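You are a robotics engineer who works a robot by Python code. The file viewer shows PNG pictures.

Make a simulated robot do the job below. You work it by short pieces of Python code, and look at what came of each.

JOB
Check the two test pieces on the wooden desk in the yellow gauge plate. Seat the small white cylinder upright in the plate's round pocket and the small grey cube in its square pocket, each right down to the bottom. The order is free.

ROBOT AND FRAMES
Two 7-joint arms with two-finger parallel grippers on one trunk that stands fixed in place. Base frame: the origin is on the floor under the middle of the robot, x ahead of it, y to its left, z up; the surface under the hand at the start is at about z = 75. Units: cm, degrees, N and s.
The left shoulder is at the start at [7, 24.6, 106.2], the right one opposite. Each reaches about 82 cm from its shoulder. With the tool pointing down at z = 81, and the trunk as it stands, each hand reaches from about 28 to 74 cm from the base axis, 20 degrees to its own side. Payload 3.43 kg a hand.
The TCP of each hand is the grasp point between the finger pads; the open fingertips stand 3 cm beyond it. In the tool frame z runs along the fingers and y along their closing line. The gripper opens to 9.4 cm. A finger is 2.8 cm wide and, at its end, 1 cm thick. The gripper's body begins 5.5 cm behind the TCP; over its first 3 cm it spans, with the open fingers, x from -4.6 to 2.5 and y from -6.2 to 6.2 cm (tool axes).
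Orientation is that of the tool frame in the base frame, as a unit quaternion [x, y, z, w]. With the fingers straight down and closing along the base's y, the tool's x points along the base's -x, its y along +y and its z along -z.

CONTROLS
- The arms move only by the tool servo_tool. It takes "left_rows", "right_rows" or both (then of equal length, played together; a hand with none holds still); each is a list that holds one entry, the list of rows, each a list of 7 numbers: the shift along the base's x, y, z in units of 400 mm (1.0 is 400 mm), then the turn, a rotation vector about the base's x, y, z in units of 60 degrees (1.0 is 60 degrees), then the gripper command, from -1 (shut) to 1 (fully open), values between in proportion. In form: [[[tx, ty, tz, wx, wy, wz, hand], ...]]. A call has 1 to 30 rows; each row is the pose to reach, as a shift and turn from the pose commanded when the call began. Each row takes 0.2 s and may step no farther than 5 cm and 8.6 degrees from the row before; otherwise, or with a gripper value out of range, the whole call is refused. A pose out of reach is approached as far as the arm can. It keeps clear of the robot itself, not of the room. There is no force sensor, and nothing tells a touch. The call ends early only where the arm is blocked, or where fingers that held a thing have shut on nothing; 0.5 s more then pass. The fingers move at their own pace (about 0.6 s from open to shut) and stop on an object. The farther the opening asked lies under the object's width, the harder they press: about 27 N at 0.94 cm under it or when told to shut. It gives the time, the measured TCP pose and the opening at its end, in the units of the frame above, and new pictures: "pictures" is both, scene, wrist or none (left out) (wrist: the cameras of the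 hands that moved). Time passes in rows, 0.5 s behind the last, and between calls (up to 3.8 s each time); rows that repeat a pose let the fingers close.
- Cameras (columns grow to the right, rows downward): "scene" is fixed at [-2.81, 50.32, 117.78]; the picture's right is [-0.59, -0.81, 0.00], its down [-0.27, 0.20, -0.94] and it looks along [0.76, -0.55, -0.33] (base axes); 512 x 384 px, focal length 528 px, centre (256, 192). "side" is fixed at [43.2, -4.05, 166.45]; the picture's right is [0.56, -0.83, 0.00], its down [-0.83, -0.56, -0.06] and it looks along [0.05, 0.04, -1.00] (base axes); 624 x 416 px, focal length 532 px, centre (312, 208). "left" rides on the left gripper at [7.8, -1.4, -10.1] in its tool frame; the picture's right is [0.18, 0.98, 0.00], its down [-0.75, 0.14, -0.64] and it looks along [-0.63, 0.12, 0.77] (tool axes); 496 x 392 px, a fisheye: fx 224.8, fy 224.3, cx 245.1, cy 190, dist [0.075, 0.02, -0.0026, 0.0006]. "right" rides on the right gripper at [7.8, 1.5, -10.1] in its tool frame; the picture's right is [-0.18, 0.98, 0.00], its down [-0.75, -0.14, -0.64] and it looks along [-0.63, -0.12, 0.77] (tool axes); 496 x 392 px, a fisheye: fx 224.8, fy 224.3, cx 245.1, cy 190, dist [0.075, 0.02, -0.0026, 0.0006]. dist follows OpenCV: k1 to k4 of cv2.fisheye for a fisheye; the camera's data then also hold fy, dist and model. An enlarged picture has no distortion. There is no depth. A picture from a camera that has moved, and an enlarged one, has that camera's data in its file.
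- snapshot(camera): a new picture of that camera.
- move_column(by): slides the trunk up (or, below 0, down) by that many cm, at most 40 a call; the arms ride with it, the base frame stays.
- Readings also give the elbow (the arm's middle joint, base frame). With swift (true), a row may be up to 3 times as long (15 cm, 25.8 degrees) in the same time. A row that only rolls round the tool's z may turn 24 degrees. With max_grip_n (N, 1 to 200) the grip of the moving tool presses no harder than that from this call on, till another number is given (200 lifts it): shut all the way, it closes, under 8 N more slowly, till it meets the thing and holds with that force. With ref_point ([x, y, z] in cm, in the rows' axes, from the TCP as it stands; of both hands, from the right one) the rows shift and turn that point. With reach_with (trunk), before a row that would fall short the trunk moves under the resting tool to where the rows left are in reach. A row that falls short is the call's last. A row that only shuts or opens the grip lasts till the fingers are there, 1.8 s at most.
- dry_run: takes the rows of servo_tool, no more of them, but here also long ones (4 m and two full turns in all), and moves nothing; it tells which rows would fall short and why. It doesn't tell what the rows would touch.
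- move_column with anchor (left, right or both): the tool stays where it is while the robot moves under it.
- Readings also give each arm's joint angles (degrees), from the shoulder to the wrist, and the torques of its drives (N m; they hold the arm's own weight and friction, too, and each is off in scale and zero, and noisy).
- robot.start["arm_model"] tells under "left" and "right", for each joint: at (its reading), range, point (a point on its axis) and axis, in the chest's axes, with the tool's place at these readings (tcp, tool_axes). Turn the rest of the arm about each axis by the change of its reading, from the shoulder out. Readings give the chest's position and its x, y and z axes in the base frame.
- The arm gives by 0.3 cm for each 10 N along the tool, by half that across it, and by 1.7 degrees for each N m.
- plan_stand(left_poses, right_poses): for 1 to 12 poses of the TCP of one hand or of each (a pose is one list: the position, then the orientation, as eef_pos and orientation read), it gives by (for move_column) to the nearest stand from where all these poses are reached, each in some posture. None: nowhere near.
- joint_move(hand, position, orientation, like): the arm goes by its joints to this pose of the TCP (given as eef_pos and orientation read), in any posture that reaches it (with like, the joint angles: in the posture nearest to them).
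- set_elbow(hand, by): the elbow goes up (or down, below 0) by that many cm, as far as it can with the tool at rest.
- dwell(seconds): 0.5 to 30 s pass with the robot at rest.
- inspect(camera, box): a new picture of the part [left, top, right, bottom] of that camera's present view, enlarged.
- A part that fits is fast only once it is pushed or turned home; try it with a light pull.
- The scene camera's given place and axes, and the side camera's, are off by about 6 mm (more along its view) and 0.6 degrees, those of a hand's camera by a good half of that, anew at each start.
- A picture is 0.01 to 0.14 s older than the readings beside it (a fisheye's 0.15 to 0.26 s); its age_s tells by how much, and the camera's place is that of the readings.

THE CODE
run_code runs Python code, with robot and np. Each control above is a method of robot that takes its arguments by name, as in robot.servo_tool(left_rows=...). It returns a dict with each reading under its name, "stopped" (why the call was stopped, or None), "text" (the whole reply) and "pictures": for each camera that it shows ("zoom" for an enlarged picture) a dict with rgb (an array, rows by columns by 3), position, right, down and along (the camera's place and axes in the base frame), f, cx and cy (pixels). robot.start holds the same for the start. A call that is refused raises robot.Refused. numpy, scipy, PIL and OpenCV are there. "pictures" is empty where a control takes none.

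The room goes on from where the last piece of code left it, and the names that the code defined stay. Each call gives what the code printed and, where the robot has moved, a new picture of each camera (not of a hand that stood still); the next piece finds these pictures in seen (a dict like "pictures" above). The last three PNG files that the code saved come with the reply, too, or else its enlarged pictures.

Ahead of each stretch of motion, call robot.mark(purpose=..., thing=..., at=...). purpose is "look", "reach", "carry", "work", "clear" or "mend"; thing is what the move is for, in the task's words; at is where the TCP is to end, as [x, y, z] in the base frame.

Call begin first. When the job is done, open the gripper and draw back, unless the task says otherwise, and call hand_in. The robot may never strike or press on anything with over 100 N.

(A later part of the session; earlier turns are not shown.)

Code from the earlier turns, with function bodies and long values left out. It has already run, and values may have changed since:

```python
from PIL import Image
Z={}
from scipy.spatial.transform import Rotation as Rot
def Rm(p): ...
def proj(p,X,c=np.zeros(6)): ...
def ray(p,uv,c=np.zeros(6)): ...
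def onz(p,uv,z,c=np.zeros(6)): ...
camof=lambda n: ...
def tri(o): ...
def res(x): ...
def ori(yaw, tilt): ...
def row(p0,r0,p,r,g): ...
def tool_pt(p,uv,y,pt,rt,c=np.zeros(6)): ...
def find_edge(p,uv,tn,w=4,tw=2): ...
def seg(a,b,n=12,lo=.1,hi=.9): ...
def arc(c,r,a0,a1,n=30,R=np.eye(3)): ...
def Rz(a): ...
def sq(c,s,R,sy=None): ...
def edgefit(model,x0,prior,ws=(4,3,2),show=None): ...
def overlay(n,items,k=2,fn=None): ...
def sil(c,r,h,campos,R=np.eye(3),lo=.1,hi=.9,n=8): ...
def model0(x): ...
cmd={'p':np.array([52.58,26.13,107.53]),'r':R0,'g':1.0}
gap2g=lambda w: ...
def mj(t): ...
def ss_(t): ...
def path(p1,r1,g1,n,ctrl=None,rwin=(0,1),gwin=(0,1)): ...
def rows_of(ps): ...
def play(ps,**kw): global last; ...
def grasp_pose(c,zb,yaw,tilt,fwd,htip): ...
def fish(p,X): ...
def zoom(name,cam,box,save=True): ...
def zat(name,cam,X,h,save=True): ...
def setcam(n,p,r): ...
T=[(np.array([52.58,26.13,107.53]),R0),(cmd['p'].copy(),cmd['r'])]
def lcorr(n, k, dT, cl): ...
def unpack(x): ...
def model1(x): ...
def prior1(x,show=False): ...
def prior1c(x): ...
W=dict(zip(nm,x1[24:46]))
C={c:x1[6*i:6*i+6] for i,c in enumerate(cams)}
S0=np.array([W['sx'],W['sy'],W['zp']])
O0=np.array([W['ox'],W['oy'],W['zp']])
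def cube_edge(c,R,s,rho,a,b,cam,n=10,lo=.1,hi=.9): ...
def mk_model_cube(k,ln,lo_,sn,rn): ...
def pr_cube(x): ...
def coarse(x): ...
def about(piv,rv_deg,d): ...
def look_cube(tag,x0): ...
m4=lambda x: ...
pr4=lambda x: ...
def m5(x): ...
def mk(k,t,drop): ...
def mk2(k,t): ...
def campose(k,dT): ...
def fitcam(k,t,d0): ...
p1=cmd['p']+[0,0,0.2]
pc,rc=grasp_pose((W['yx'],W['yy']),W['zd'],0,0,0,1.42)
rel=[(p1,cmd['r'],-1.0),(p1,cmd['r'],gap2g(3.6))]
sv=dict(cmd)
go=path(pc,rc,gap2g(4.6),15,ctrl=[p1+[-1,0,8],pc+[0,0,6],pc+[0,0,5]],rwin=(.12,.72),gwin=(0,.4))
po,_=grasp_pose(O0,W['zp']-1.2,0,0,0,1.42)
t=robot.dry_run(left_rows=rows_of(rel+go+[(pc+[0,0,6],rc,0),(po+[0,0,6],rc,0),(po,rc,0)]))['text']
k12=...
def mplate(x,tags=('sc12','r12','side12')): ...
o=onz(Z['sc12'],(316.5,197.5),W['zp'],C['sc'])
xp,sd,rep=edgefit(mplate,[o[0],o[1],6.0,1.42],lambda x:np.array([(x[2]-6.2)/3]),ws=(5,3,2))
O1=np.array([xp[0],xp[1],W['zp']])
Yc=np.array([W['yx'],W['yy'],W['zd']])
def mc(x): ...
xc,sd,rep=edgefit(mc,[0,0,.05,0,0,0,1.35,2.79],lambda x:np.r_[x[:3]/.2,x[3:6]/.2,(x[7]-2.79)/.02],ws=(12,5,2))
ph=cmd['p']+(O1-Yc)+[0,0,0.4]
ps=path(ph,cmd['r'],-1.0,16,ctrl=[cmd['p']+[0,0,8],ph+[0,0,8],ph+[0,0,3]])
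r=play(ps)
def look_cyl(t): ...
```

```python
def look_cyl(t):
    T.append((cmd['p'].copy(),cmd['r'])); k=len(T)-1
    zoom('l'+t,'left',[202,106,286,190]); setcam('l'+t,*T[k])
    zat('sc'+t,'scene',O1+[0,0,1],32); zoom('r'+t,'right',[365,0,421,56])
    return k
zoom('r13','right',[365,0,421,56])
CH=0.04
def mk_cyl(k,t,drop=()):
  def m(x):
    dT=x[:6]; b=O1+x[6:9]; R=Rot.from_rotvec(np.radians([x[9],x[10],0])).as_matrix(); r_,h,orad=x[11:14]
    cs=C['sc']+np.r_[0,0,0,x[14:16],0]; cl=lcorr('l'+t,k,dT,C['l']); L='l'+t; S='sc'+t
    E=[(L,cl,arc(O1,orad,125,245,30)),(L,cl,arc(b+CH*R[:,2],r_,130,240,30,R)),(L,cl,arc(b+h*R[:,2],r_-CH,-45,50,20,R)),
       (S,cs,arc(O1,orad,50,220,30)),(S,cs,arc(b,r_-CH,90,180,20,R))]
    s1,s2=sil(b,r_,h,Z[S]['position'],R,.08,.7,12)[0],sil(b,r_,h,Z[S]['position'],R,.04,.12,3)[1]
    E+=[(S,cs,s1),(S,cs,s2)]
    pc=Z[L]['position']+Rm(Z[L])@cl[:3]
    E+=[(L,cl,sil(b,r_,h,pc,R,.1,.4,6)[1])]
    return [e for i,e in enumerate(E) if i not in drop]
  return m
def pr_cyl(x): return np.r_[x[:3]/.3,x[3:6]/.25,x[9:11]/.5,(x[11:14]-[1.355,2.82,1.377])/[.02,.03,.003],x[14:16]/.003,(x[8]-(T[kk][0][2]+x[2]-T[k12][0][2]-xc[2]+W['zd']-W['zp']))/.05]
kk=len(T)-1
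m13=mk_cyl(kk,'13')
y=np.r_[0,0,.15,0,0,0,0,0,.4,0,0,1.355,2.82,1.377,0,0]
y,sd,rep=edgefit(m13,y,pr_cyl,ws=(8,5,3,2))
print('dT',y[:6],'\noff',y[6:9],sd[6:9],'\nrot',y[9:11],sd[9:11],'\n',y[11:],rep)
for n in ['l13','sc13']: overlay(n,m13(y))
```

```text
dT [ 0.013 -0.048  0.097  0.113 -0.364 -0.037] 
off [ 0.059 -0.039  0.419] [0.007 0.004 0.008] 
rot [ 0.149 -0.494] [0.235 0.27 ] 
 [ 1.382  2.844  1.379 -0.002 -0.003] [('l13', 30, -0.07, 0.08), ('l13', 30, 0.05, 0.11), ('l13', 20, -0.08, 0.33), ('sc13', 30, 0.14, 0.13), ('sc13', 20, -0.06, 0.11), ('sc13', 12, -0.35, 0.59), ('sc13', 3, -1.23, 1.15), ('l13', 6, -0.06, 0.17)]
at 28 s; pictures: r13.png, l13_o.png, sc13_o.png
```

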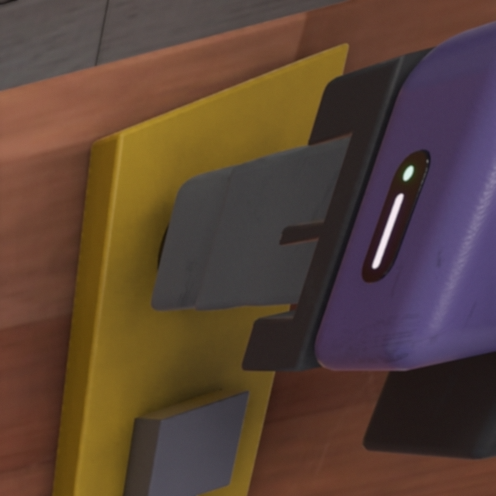

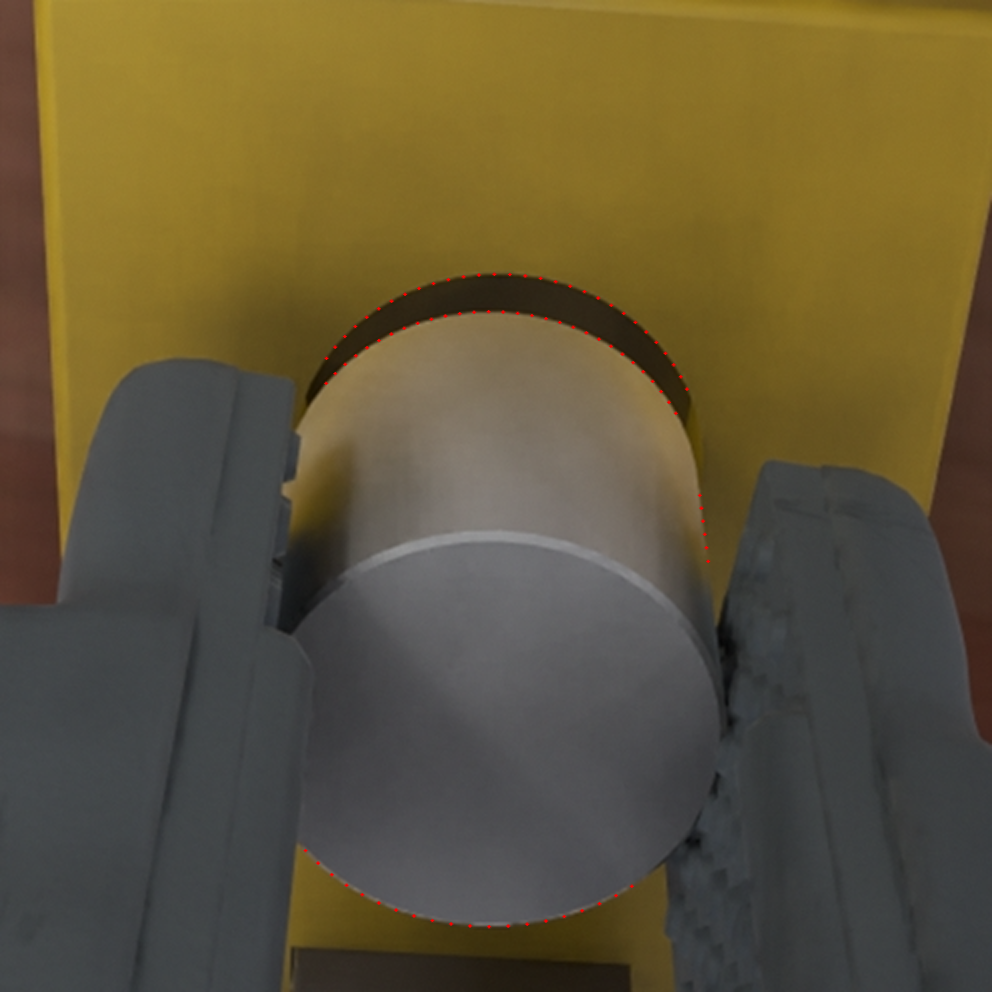

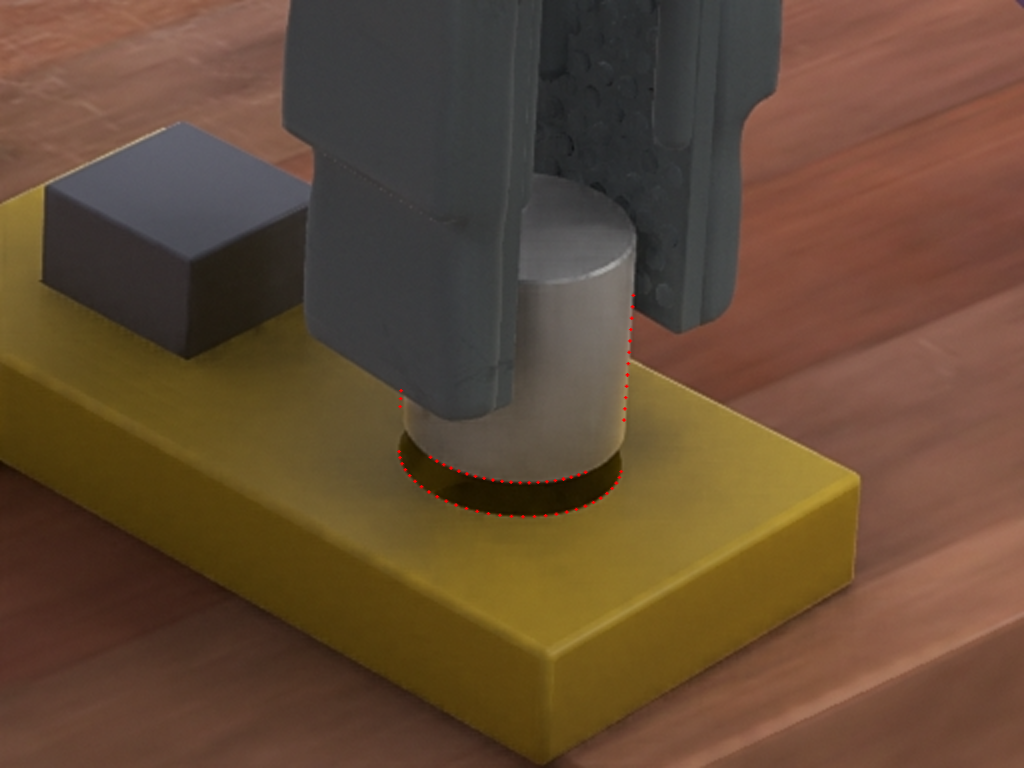

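```python
for rr in [1.35,1.36,1.37]:
  for drop in [(),(2,),(2,6)]:
    m=mk_cyl(kk,'13',drop)
    y2,sd,rep=edgefit(m,y,lambda x:np.r_[pr_cyl(x),(x[11]-rr)/.0005,(x[13]-1.378)/.0005],ws=(3,2))
    print(rr,drop,'off',y2[6:9],'rot',y2[9:11],'dT',y2[:6],y2[12].round(3),[(a[2],a[3]) for a in rep])
im=Image.fromarray(Z['sc13']['rgb']).crop((185,150,335,270)).resize((1050,840),Image.BICUBIC);im.save('c1.png')
im=Image.fromarray(Z['l13']['rgb']).crop((130,120,380,320)).resize((1000,800),Image.BICUBIC);im.save('c2.png')
```

```text
1.35 () off [ 0.02  -0.038  0.411] rot [ 0.164 -0.065] dT [ 0.064 -0.037 -0.035  0.117 -0.449 -0.034] 2.863 [(-0.12, 0.17), (0.12, 0.24), (-0.07, 0.39), (0.16, 0.16), (-0.11, 0.18), (-0.73, 0.56), (-1.39, 0.45), (0.76, 0.13)]
1.35 (2,) off [ 0.019 -0.044  0.426] rot [-0.398 -0.601] dT [ 0.054 -0.051  0.003  0.253 -0.367 -0.037] 2.82 [(-0.09, 0.13), (0.16, 0.35), (0.17, 0.17), (-0.1, 0.25), (-0.58, 0.19), (-1.15, 0.45), (0.47, 0.26)]
1.35 (2, 6) off [ 0.022 -0.04   0.423] rot [-0.202 -0.663] dT [ 0.06  -0.049  0.002  0.231 -0.298 -0.026] 2.821 [(-0.06, 0.11), (0.13, 0.37), (0.14, 0.14), (-0.07, 0.24), (-0.66, 0.24), (0.47, 0.2)]
1.36 () off [ 0.035 -0.037  0.414] rot [ 0.22 -0.34] dT [ 0.062 -0.04  -0.012  0.132 -0.347 -0.029] 2.855 [(-0.07, 0.13), (0.09, 0.19), (-0.08, 0.38), (0.13, 0.13), (-0.1, 0.13), (-0.63, 0.59), (-0.07, 0.0), (0.35, 0.2)]
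1.36 (2,) off [ 0.035 -0.04   0.422] rot [-0.08  -0.652] dT [ 0.05  -0.048  0.025  0.198 -0.303 -0.029] 2.82 [(-0.05, 0.1), (0.11, 0.26), (0.14, 0.14), (-0.08, 0.17), (-0.58, 0.27), (0.05, 0.0), (0.26, 0.15)]
1.36 (2, 6) off [ 0.035 -0.04   0.422] rot [-0.092 -0.647] dT [ 0.049 -0.048  0.025  0.199 -0.308 -0.03 ] 2.82 [(-0.06, 0.1), (0.11, 0.26), (0.14, 0.14), (-0.08, 0.17), (-0.57, 0.27), (0.25, 0.15)]
1.37 () off [ 0.047 -0.037  0.416] rot [ 0.193 -0.434] dT [ 0.041 -0.043  0.035  0.128 -0.355 -0.033] 2.849 [(-0.05, 0.09), (0.05, 0.12), (-0.1, 0.35), (0.13, 0.13), (-0.1, 0.1), (-0.51, 0.59), (0.5, 1.24), (0.14, 0.18)]
1.37 (2,) off [ 0.047 -0.04   0.422] rot [-0.017 -0.638] dT [ 0.032 -0.049  0.061  0.164 -0.326 -0.034] 2.82 [(-0.06, 0.08), (0.07, 0.17), (0.14, 0.14), (-0.1, 0.12), (-0.48, 0.28), (0.58, 1.23), (0.14, 0.14)]
1.37 (2, 6) off [ 0.047 -0.039  0.421] rot [ 0.015 -0.656] dT [ 0.034 -0.049  0.061  0.163 -0.315 -0.033] 2.82 [(-0.05, 0.08), (0.07, 0.17), (0.14, 0.14), (-0.1, 0.12), (-0.49, 0.3), (0.15, 0.14)]
at 28 s; pictures: c1.png, c2.png
```

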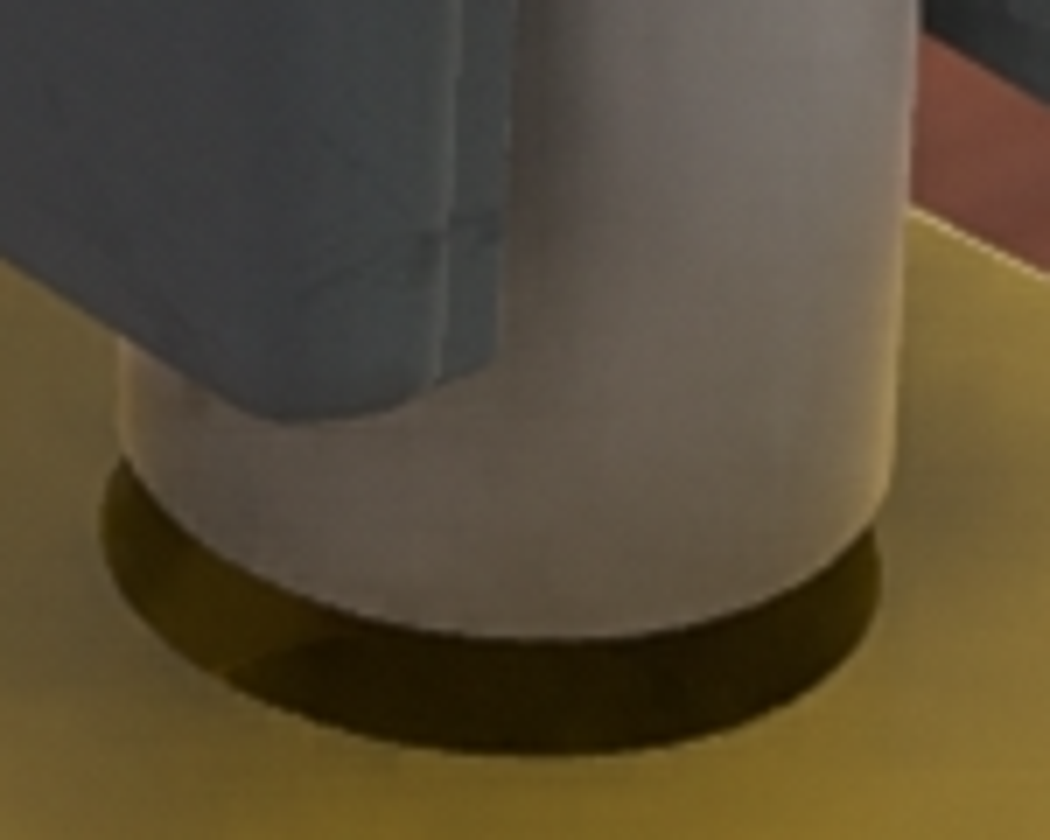

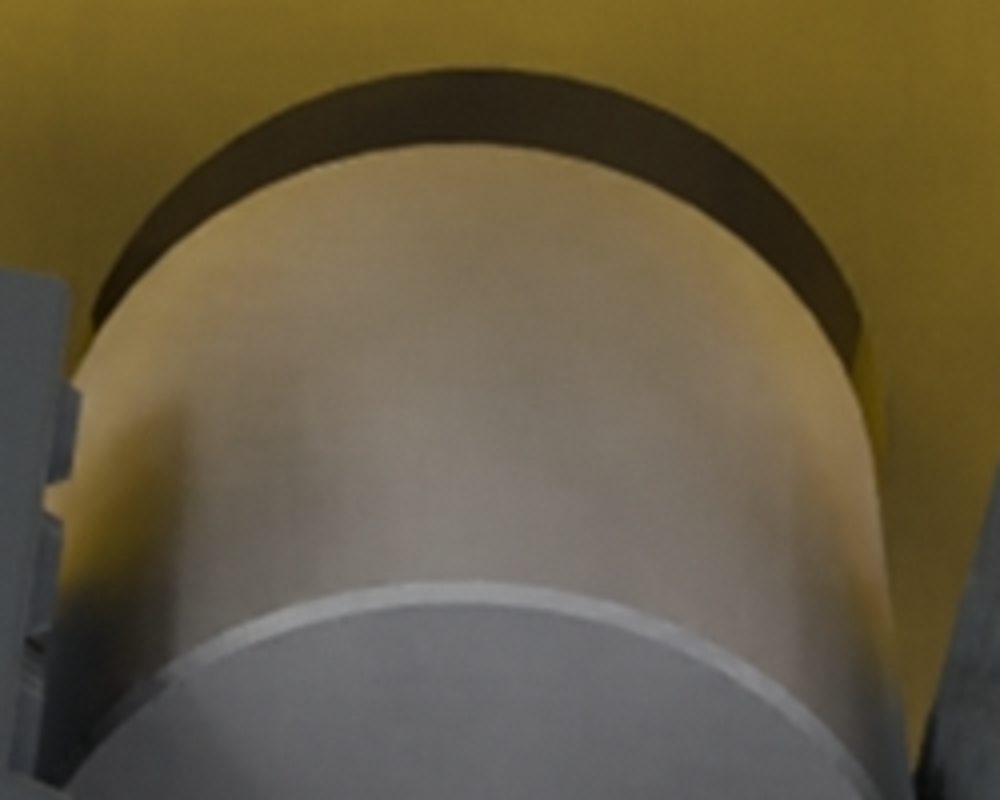

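```python
y,sd,rep=edgefit(mk_cyl(kk,'13',(6,)),y,lambda x:np.r_[pr_cyl(x),(x[11]-1.361)/.0005,(x[13]-1.378)/.0005],ws=(3,2))
y13=y.copy();k13=kk
pt,rt=campose(kk,y[:6]); inh=rt.inv().apply(O1+y[6:9]-pt)
r=play(path(cmd['p']+np.array([-0.033,0.039,-0.36]),cmd['r'],-1.0,4))
def fit_cyl(t,drop,z0):
    global kk
    kk=look_cyl(t); m=mk_cyl(kk,t,drop)
    def pr(x):
        pt,rt=campose(kk,x[:6])
        return np.r_[(x[:3]-y13[:3])/.2,(x[3:6]-y13[3:6])/.15,(x[9:11]-y13[9:11]-x[3:5]+y13[3:5])/.1,(x[11:16]-y13[11:16])/.001,(pt+rt.apply(inh)-O1-x[6:9])/.003]
    y0=y13.copy();y0[6:9]=[0,0,z0]
    y,sd,rep=edgefit(m,y0,pr,ws=(2.5,2,1.5))
    print('dT',y[:6],'\noff',y[6:9],sd[6:9],'\nrot',y[9:11],rep)
    overlay('l'+t,m(y));overlay('sc'+t,m(y))
    return y
y14=fit_cyl('14',(4,6),0.06)
```

```text
stopped None t 28.7 cmd [46.236  1.703 81.115] read [46.24, 1.64, 81.13] rot err [-0.229  0.115 -0.115] gap 2.62
 q [116.6, 10.2, 50.9, 97.1, -45.0, -66.0, 87.2] tau [12.9, 0.26, 6.85, -4.85, -0.3, 0.08, -0.01] elbow [33.42, 27.59, 117.53] chest [0.05, 0.01, 106.3]
dT [-0.036 -0.054  0.058  0.119 -0.353 -0.027] 
off [-0.089 -0.012  0.12 ] [0.007 0.003 0.015] 
rot [ 0.217 -0.388] [('l14', 30, -0.02, 0.13), ('l14', 30, 0.16, 0.22), ('l14', 20, 0.07, 0.39), ('sc14', 29, 0.05, 0.33), ('sc14', 9, -0.07, 0.21), ('l14', 6, 0.38, 0.09)]
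at 29 s; pictures: scene, left, side, r14.png, l14_o.png, sc14_o.png
```

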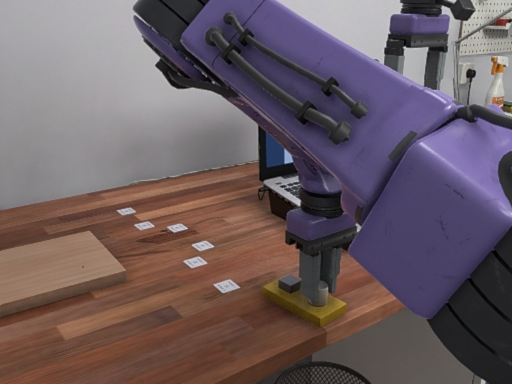

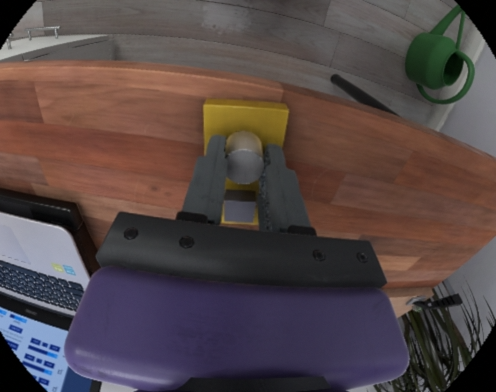

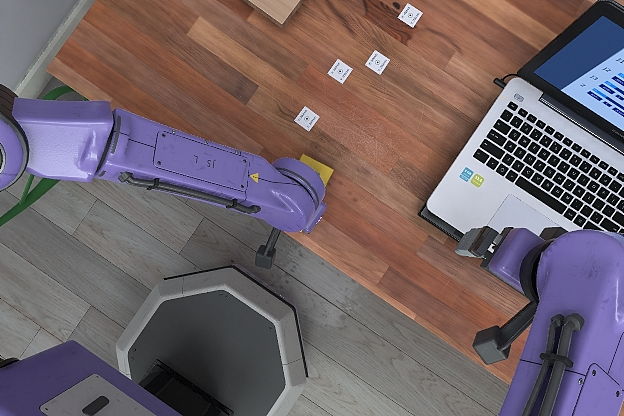

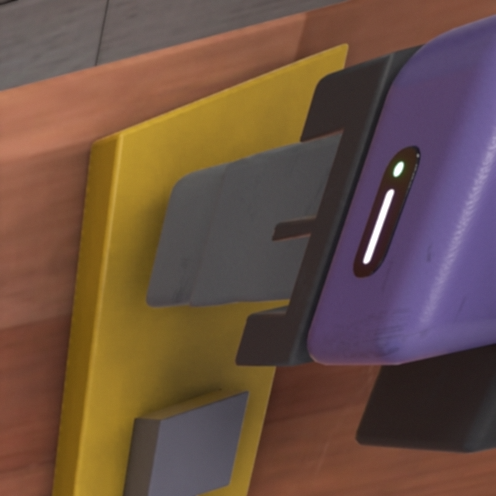

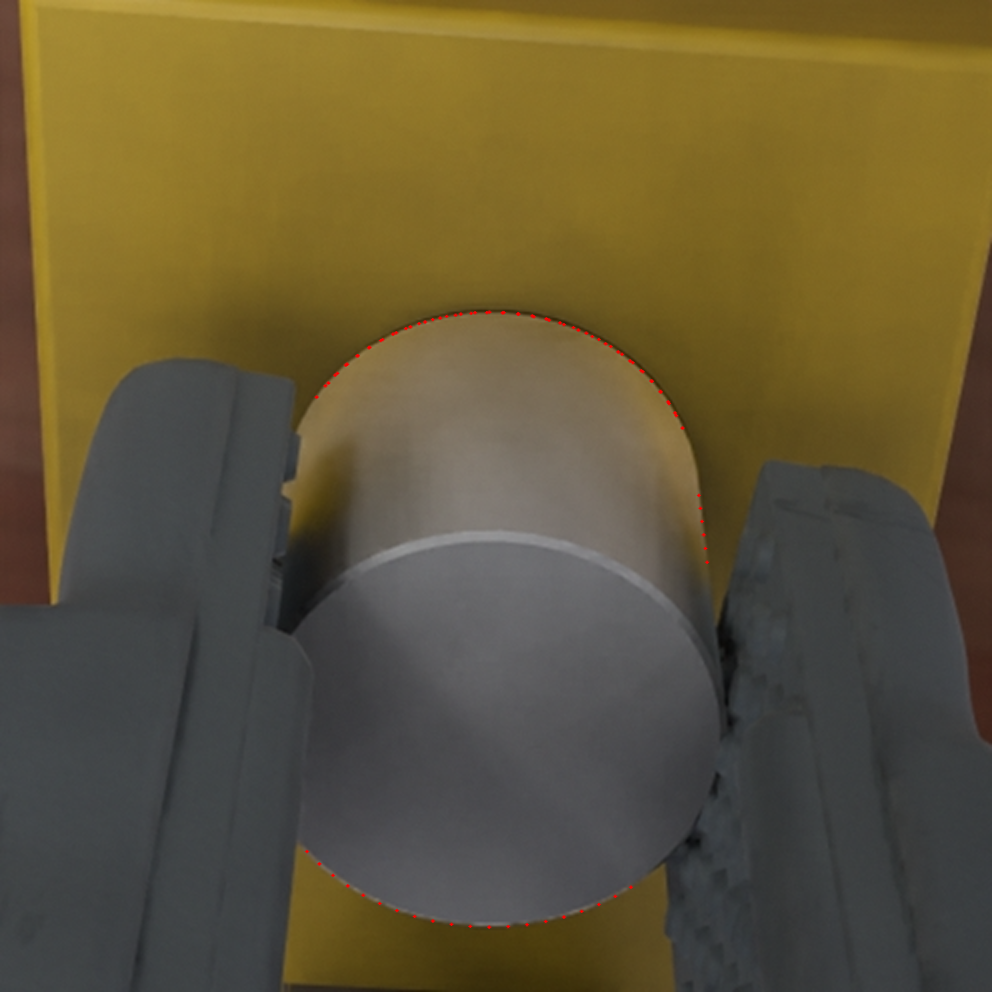

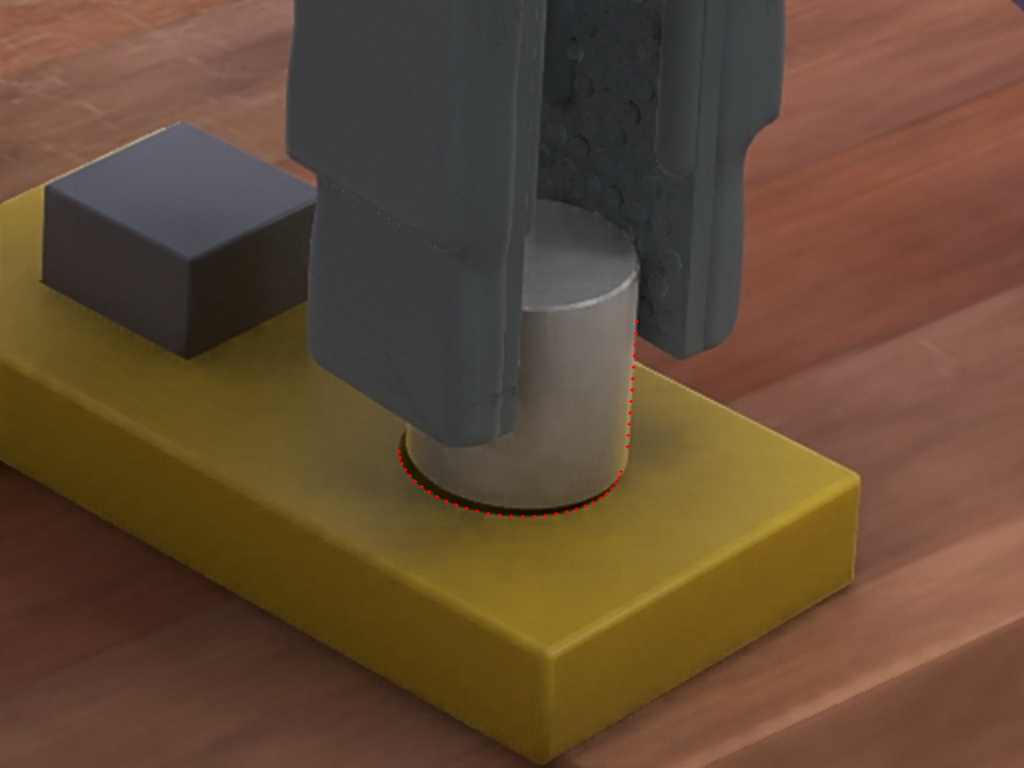

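```python
def refpts(n,a,b,m=12,w=4):
    a=np.array(a,float);b=np.array(b,float); uv=a+(b-a)*np.linspace(0,1,m)[:,None]; t=np.tile((b-a)/np.linalg.norm(b-a),(m,1))
    e,nn,ok=find_edge(Z[n],uv,t,w); return e[ok],t[ok]
def at_depth(n,uv,X,c):
    o,d=ray(Z[n],uv,c); return o+d*((X-o)@d)
REF=[]
cl13=lcorr('l13',k13,y13[:6],C['l'])
for a,b in [((19,20),(27,220)),((494,110),(474,225))]:
    e,t=refpts('l13',a,b); REF.append(('l',np.array([onz(Z['l13'],u,W['zp']-.05,cl13) for u in e]),np.array([onz(Z['l13'],u,W['zp']-.05,cl13) for u in e+t*.1])))
for a,b in [((316,140),(315,176)),((160,176),(212,203)),((318,156),(336,164)),((154,118),(152,150)),((371,100),(368,145))]:
    e,t=refpts('sc13',a,b); X=O1+[0,0,2]
    REF.append(('sc',np.array([at_depth('sc13',u,X,C['sc']) for u in e]),np.array([at_depth('sc13',u,X,C['sc']) for u in e+t*.1])))
for a,b in [((177,195),(170,218)),((157,275),(153,296)),((165,309),(230,307)),((195,174),(250,160))]:
    e,t=refpts('r13',a,b); X=O1+[0,-2.2,2.5]
    REF.append(('r',np.array([at_depth('r13',u,X,C['r']) for u in e]),np.array([at_depth('r13',u,X,C['r']) for u in e+t*.1])))
def track(t,off0):
    for a in ('position','right','down','along'): Z['r'+t][a]=Z['r13'][a]
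    def m(x):
        d=x[:3]-y13[6:9]; E=[]
        dT=np.r_[T[k13][0]+y13[:3]+d-T[kk][0],y13[3:6]]
        for c,X,X2 in REF:
            if c=='l': E.append(('l'+t,lcorr('l'+t,kk,dT,C['l']),(X,X2)))
            else: E.append((c+t,C[c]+(np.r_[0,0,0,x[3:5],0] if c=='r' else 0),(X+d,X2+d)))
        for X,X2 in RREF: E.append(('r'+t,C['r']+np.r_[0,0,0,x[3:5],0],(X,X2)))
        return E
    x,sd,rep=edgefit(m,np.r_[off0,0,0],lambda x:x[3:5]/.1,ws=(6,3,2))
    print('off',x,sd,rep); return x
RREF=[]
for a,b in [((85,180),(60,440)),((140,122),(320,52))]:
    e,t=refpts('r13',a,b); RREF.append((np.array([onz(Z['r13'],u,76,C['r']) for u in e]),np.array([onz(Z['r13'],u,76,C['r']) for u in e+t*.1])))
o14=track('14',[-.07,-.02,.1])
```

```text
off [-0.062 -0.018  0.096 -0.001  0.013] [0.002 0.001 0.003 0.004 0.005] [('l14', 12, -0.5, 0.08), ('l14', 9, 0.43, 0.06), ('sc14', 12, -0.03, 0.21), ('sc14', 11, 0.01, 0.08), ('sc14', 12, 0.3, 0.05), ('sc14', 12, -0.08, 0.22), ('sc14', 12, -0.0, 0.1), ('r14', 12, -0.03, 0.05), ('r14', 12, -0.02, 0.15), ('r14', 12, 0.05, 0.16), ('r14', 12, -0.03, 0.13), ('r14', 12, 0.09, 0.1), ('r14', 12, -0.07, 0.03)]
at 29 s; pictures: none, as the robot has not moved
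```

```python
p0=cmd['p'].copy()
ps=[(p0+np.array(d),cmd['r'],-1.0) for d in [(0.025,0.008,-0.01),(0.05,0.016,-0.04),(0.055,0.018,-0.09),(0.055,0.018,-0.14)]]
r=play(ps)
kk=look_cyl('15'); o15=track('15',[0,0,-.02])
```

```text
stopped None t 29.5 cmd [46.291  1.721 80.975] read [46.27, 1.71, 81.14] rot err [-0.115  0.115 -0.115] gap 2.62
 q [116.5, 10.2, 50.8, 96.9, -45.1, -66.0, 87.1] tau [12.99, 0.38, 6.32, -4.22, -0.24, 0.14, 0.04] elbow [33.52, 27.8, 117.39] chest [0.03, 0.01, 106.31]
off [ 0.043  0.032  0.009 -0.013  0.022] [0.002 0.002 0.003 0.004 0.005] [('l15', 12, -0.97, 0.09), ('l15', 9, 0.3, 0.06), ('sc15', 12, 0.01, 0.31), ('sc15', 11, 0.04, 0.08), ('sc15', 12, 0.41, 0.04), ('sc15', 12, -0.1, 0.08), ('sc15', 12, -0.02, 0.1), ('r15', 12, -0.18, 0.11), ('r15', 12, -0.16, 0.11), ('r15', 12, 0.0, 0.1), ('r15', 12, 0.08, 0.09), ('r15', 12, 0.28, 0.1), ('r15', 12, -0.1, 0.04)]
at 30 s; pictures: scene, side, l15.png, sc15.png, r15.png
```

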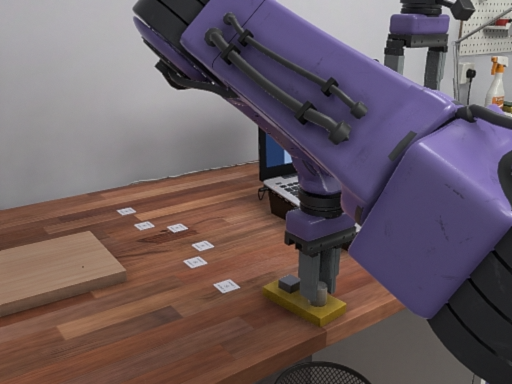

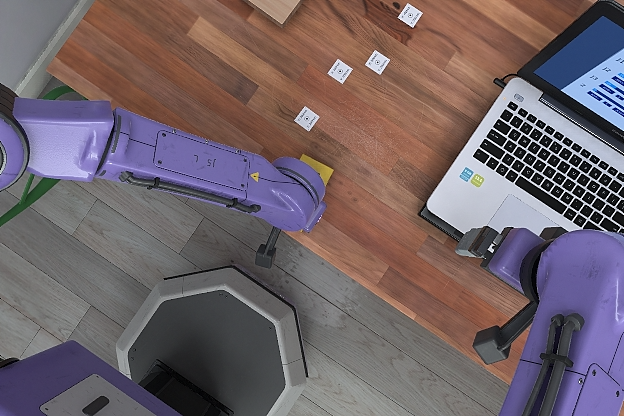

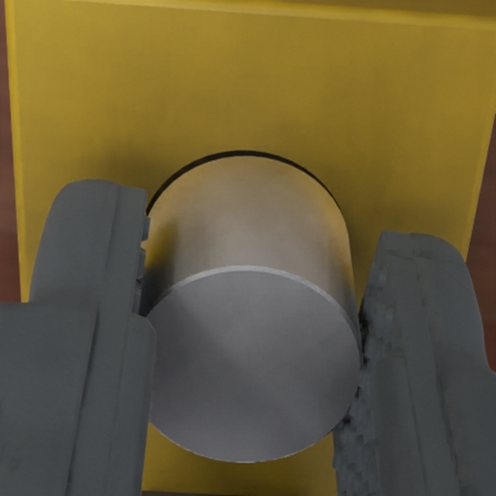

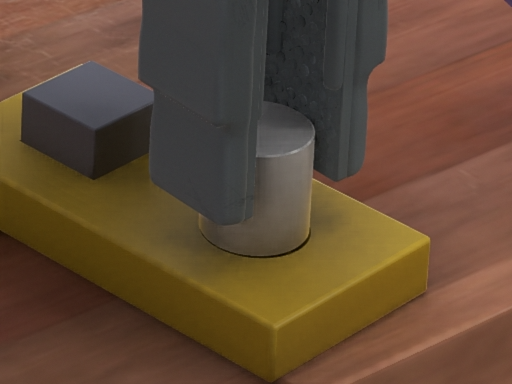

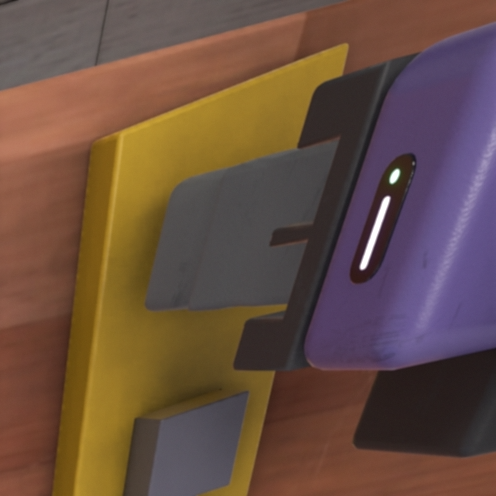

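```python
p0=cmd['p'].copy()
robot.mark(purpose='work',thing='small white cylinder',at=[46.26,1.7,79.6])
ps=[(p0+np.array(d),cmd['r'],-1.0) for d in [(-0.018,-0.014,-0.015),(-0.03,-0.024,-0.05),(-0.035,-0.027,-0.11)]]
r=play(ps)
kk=look_cyl('16'); o16=track('16',[0,0,-.05])
```

```text
stopped None t 30.3 cmd [46.256  1.694 80.865] read [46.26, 1.71, 81.13] rot err [-0.115 -0.    -0.115] gap 2.62
 q [116.5, 10.2, 50.7, 96.9, -45.1, -65.9, 87.1] tau [11.42, -0.4, 5.64, -4.16, -0.27, 0.29, 0.02] elbow [33.52, 27.8, 117.39] chest [0.01, 0.01, 106.31]
off [ 0.041  0.023 -0.036  0.014  0.026] [0.002 0.002 0.003 0.004 0.005] [('l16', 12, -1.1, 0.09), ('l16', 9, 0.22, 0.06), ('sc16', 12, 0.01, 0.09), ('sc16', 11, 0.09, 0.09), ('sc16', 12, 0.33, 0.03), ('sc16', 12, -0.21, 0.25), ('sc16', 12, -0.01, 0.1), ('r16', 12, -0.16, 0.08), ('r16', 12, -0.14, 0.11), ('r16', 12, 0.11, 0.14), ('r16', 12, -0.01, 0.11), ('r16', 12, 0.36, 0.15), ('r16', 12, -0.11, 0.06)]
at 30 s; pictures: scene, side, l16.png, sc16.png, r16.png
```

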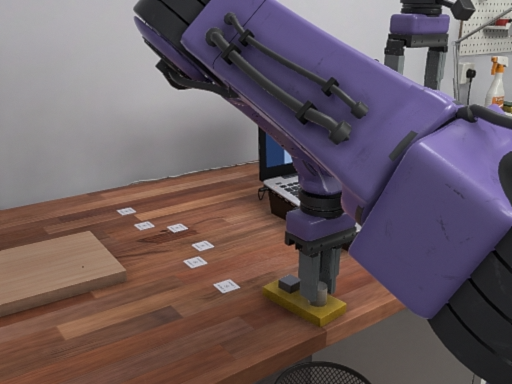

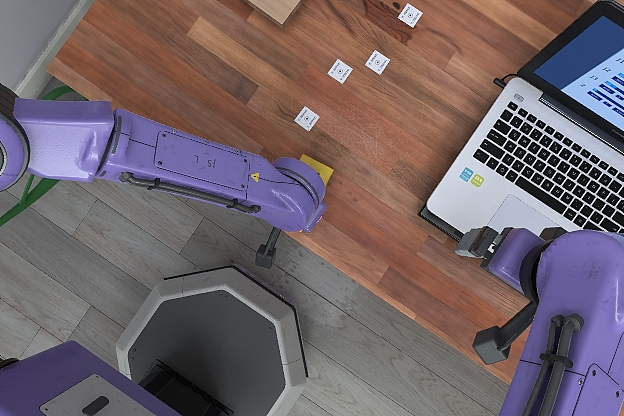

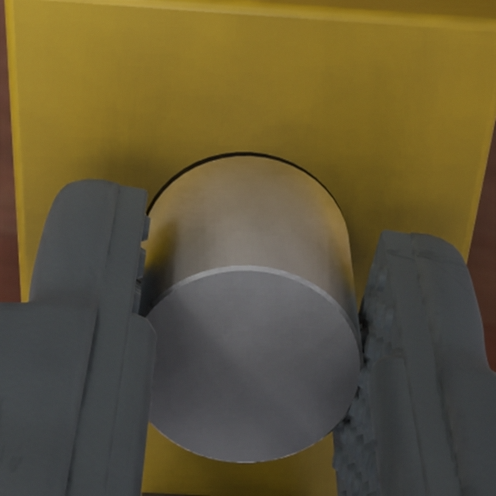

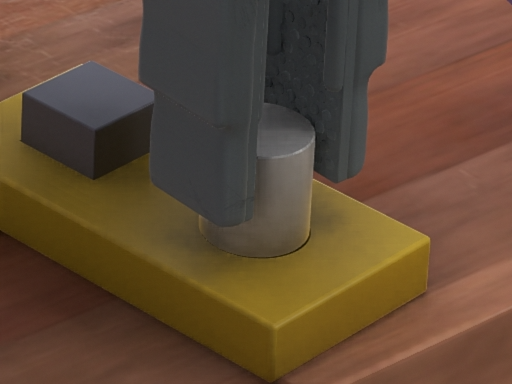

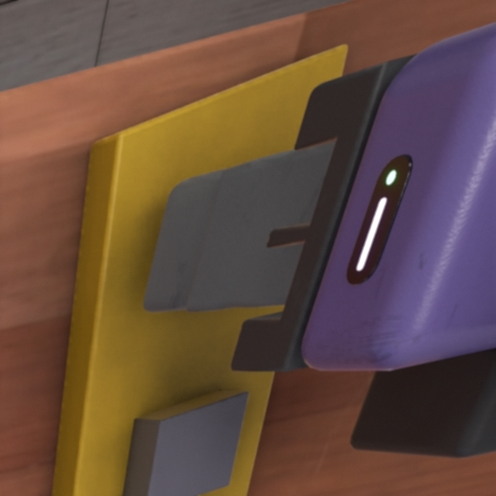

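```python
p0=cmd['p'].copy()
ps=[(p0+np.array(d),cmd['r'],-1.0) for d in [(-0.025,-0.015,0.015),(-0.05,-0.03,0.03),(-0.065,-0.04,0.03)]]
r=play(ps)
kk=look_cyl('17'); o17=track('17',[0,0,-.07])
```

```text
stopped None t 31.2 cmd [46.191  1.654 80.895] read [46.2, 1.68, 80.91] rot err [-0.115 -0.    -0.115] gap 2.62
 q [116.5, 10.0, 50.6, 97.2, -45.4, -65.5, 87.3] tau [13.82, 1.28, 6.57, -4.35, -0.3, 0.07, 0.01] elbow [33.64, 27.37, 117.46] chest [0.04, 0.01, 106.3]
off [-0.059 -0.015 -0.205  0.043  0.081] [0.003 0.002 0.003 0.007 0.006] [('l17', 0, None, None), ('l17', 8, -0.28, 0.11), ('sc17', 12, 0.05, 0.19), ('sc17', 11, 0.0, 0.09), ('sc17', 12, 0.17, 0.21), ('sc17', 12, 0.01, 0.09), ('sc17', 12, -0.04, 0.06), ('r17', 12, -0.23, 0.06), ('r17', 12, -0.09, 0.1), ('r17', 12, -0.03, 0.26), ('r17', 12, 0.04, 0.14), ('r17', 12, 0.81, 0.37), ('r17', 0, None, None)]
at 31 s; pictures: scene, side, l17.png, sc17.png, r17.png
```

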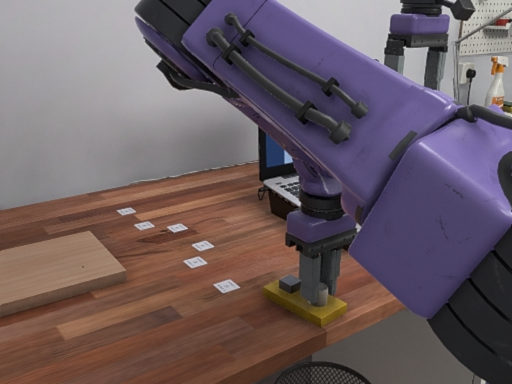

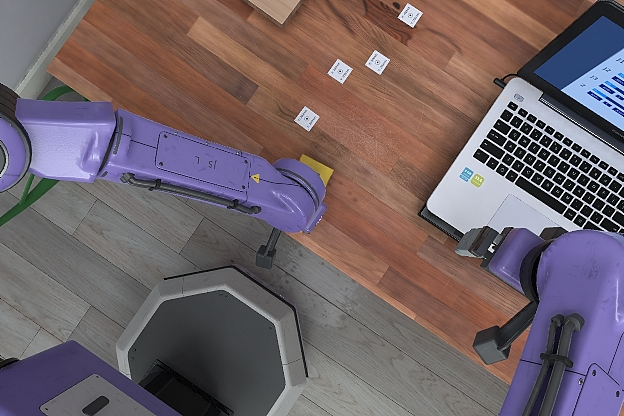

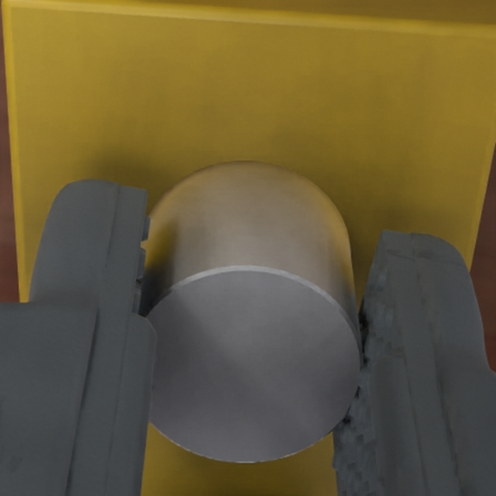

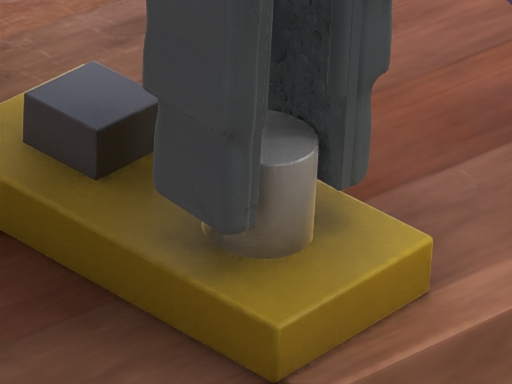

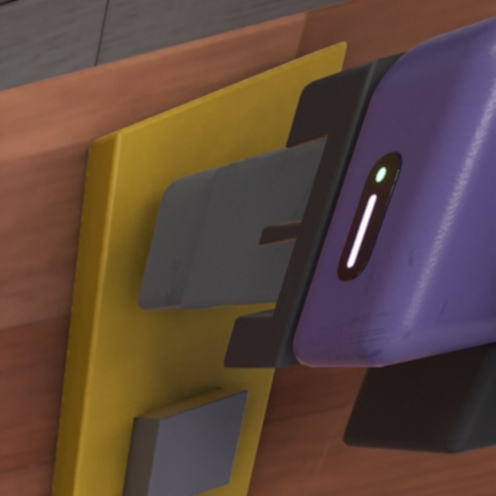

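```python
p1=cmd['p']+np.array([0.02,0.01,-1.24])
robot.mark(purpose='work',thing='small white cylinder',at=[float(v) for v in p1])
r=play(path(p1,cmd['r'],-1.0,7))
kk=look_cyl('18'); o18=track('18',[-.04,0,-1.22])
```

```text
stopped None t 32.8 cmd [46.211  1.664 79.655] read [46.2, 1.53, 79.86] rot err [-0.229 -0.115  0.   ] gap 2.62
 q [115.5, 9.3, 49.7, 96.5, -46.4, -64.2, 87.0] tau [11.69, -0.19, 5.82, -4.22, -0.33, 0.14, -0.05] elbow [33.99, 27.14, 116.84] chest [-0.02, 0.01, 106.31]
off [-0.022 -0.011 -1.246 -0.003  0.035] [0.004 0.003 0.004 0.007 0.006] [('l18', 2, -2.02, 0.03), ('l18', 2, -1.13, 0.05), ('sc18', 12, 0.01, 0.07), ('sc18', 11, -0.49, 0.28), ('sc18', 11, 0.29, 0.11), ('sc18', 12, 0.41, 0.31), ('sc18', 12, 0.16, 0.24), ('r18', 12, -0.0, 0.22), ('r18', 12, 0.14, 0.09), ('r18', 12, -0.48, 0.35), ('r18', 12, -0.03, 0.18), ('r18', 12, -0.06, 0.24), ('r18', 12, 1.8, 0.15)]
at 33 s; pictures: scene, left, side, l18.png, sc18.png, r18.png
```

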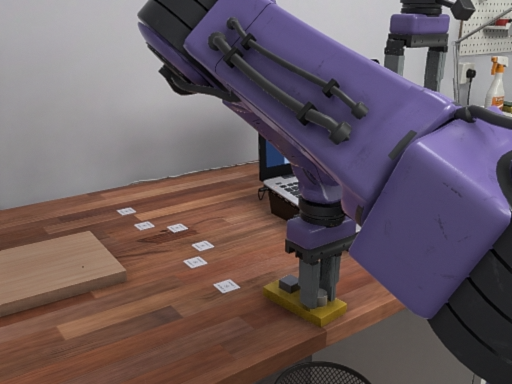

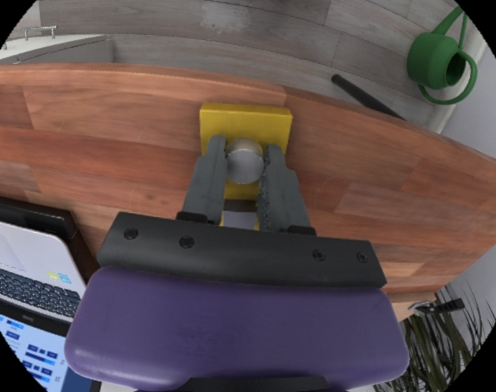

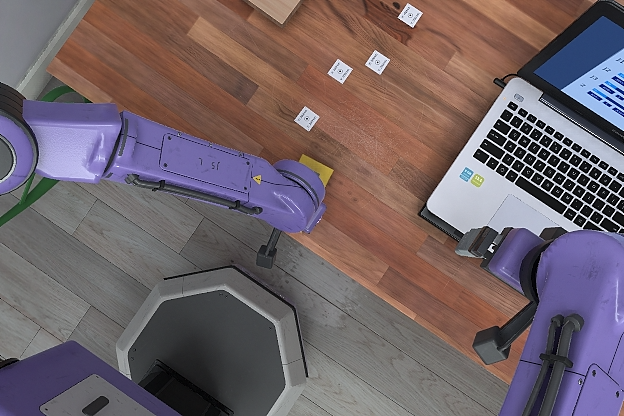

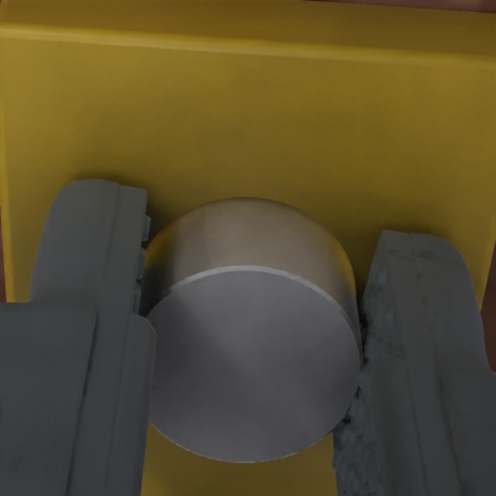

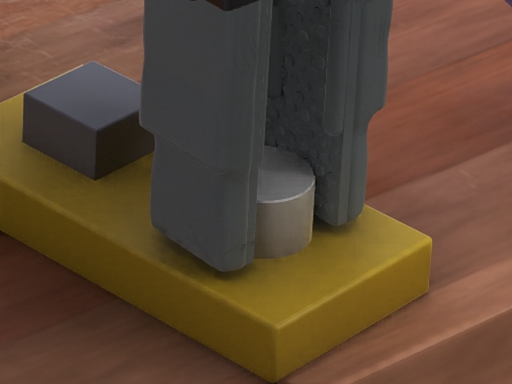

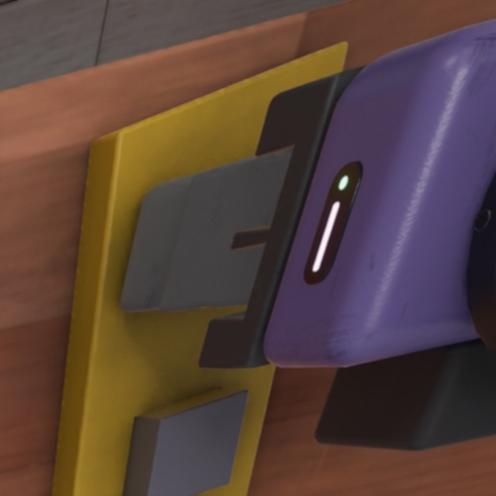

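```python
p1=cmd['p']+[0,0,0.18]; pe=np.array([49.,14.,96.])
robot.mark(purpose='clear',thing='small white cylinder',at=[float(v) for v in pe])
rel=[(p1,cmd['r'],-1.0),(p1,cmd['r'],gap2g(3.8))]
sv=dict(cmd); cmd['p'],cmd['r'],cmd['g']=rel[-1]
go=path(pe,cmd['r'],1.0,11,ctrl=[p1+[0,0,12]],gwin=(0,.6))
cmd.update(sv)
r=play(rel+go)
zoom('sc19','scene',[258,262,354,334]);zoom('r19','right',[350,0,425,75]);zoom('side19','side',[255,150,351,236])
```

```text
stopped None t 36.0 cmd [49. 14. 96.] read [49.06, 13.96, 95.93] rot err [-0.229 -0.     0.   ] gap 9.39
 q [134.0, 32.1, 51.0, 101.6, -29.8, -87.5, 77.1] tau [12.78, -1.49, 7.19, -5.32, -0.17, -0.05, -0.01] elbow [26.64, 38.13, 122.94] chest [0.05, 0.01, 106.31]
at 36 s; pictures: scene, left, side, sc19.png, r19.png, side19.png
```

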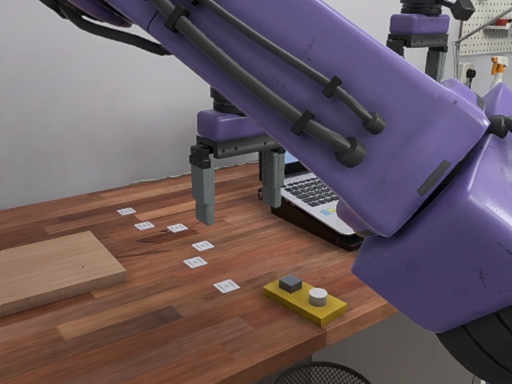

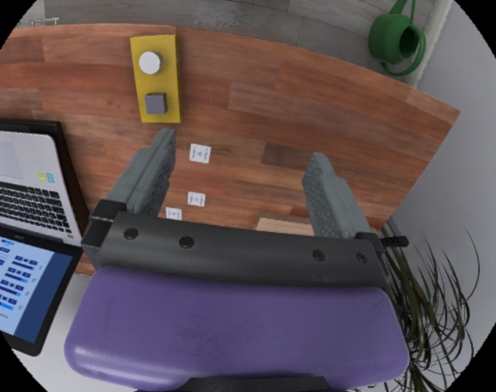

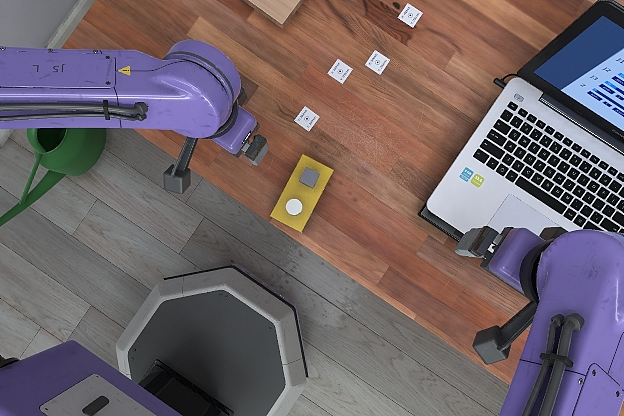

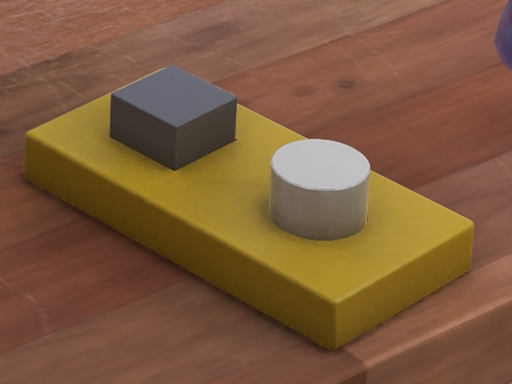

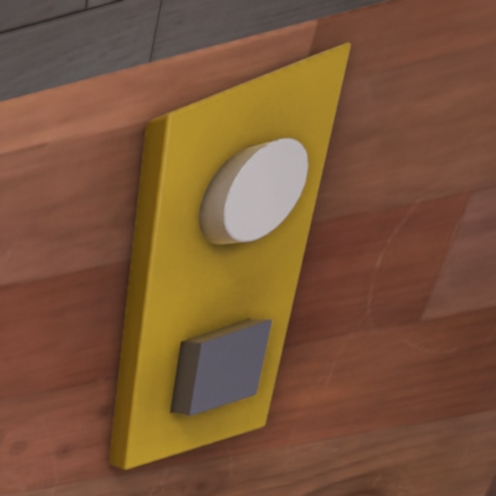

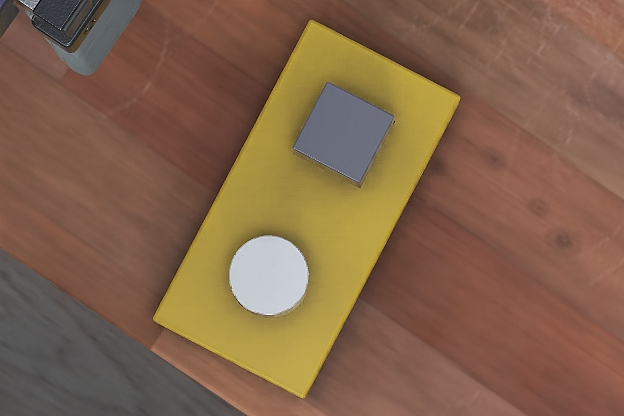

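```python
def tri2(o):
    A=np.zeros((3,3));b=np.zeros(3)
    for n,c,uv in o:
        p,d=ray(Z[n],uv,C[c]); M=np.eye(3)-np.outer(d,d);A+=M;b+=M@p
    return np.linalg.solve(A,b)
for nme,a,b in [('cubeA',(110.5,94),(328,82)),('cubeB',(173,66),(394,116)),('cubeC',(237,97.5),(360,182)),('cubeD',(176,126),(293,148)),('cyl',(320.5,164.5),(269,275.5))]:
    X=tri2([('sc19','sc',a),('side19','side',b)]); print(nme,X,'proud',round(X[2]-W['zp'],3))
print('expected',W['cs']-W['dep'],W['yh']-W['dep'])
```

```text
cubeA [52.951  3.724 77.948] proud 1.392
cubeB [53.231  1.15  77.94 ] proud 1.384
cubeC [50.678  0.845 77.949] proud 1.393
cubeD [50.359  3.424 78.006] proud 1.451
cyl [46.248  1.629 78.124] proud 1.568
expected 1.4196802638688022 1.5934170520931599
at 36 s; pictures: none, as the robot has not moved
```

Request:
hand_in()

```text
Handed in.
```

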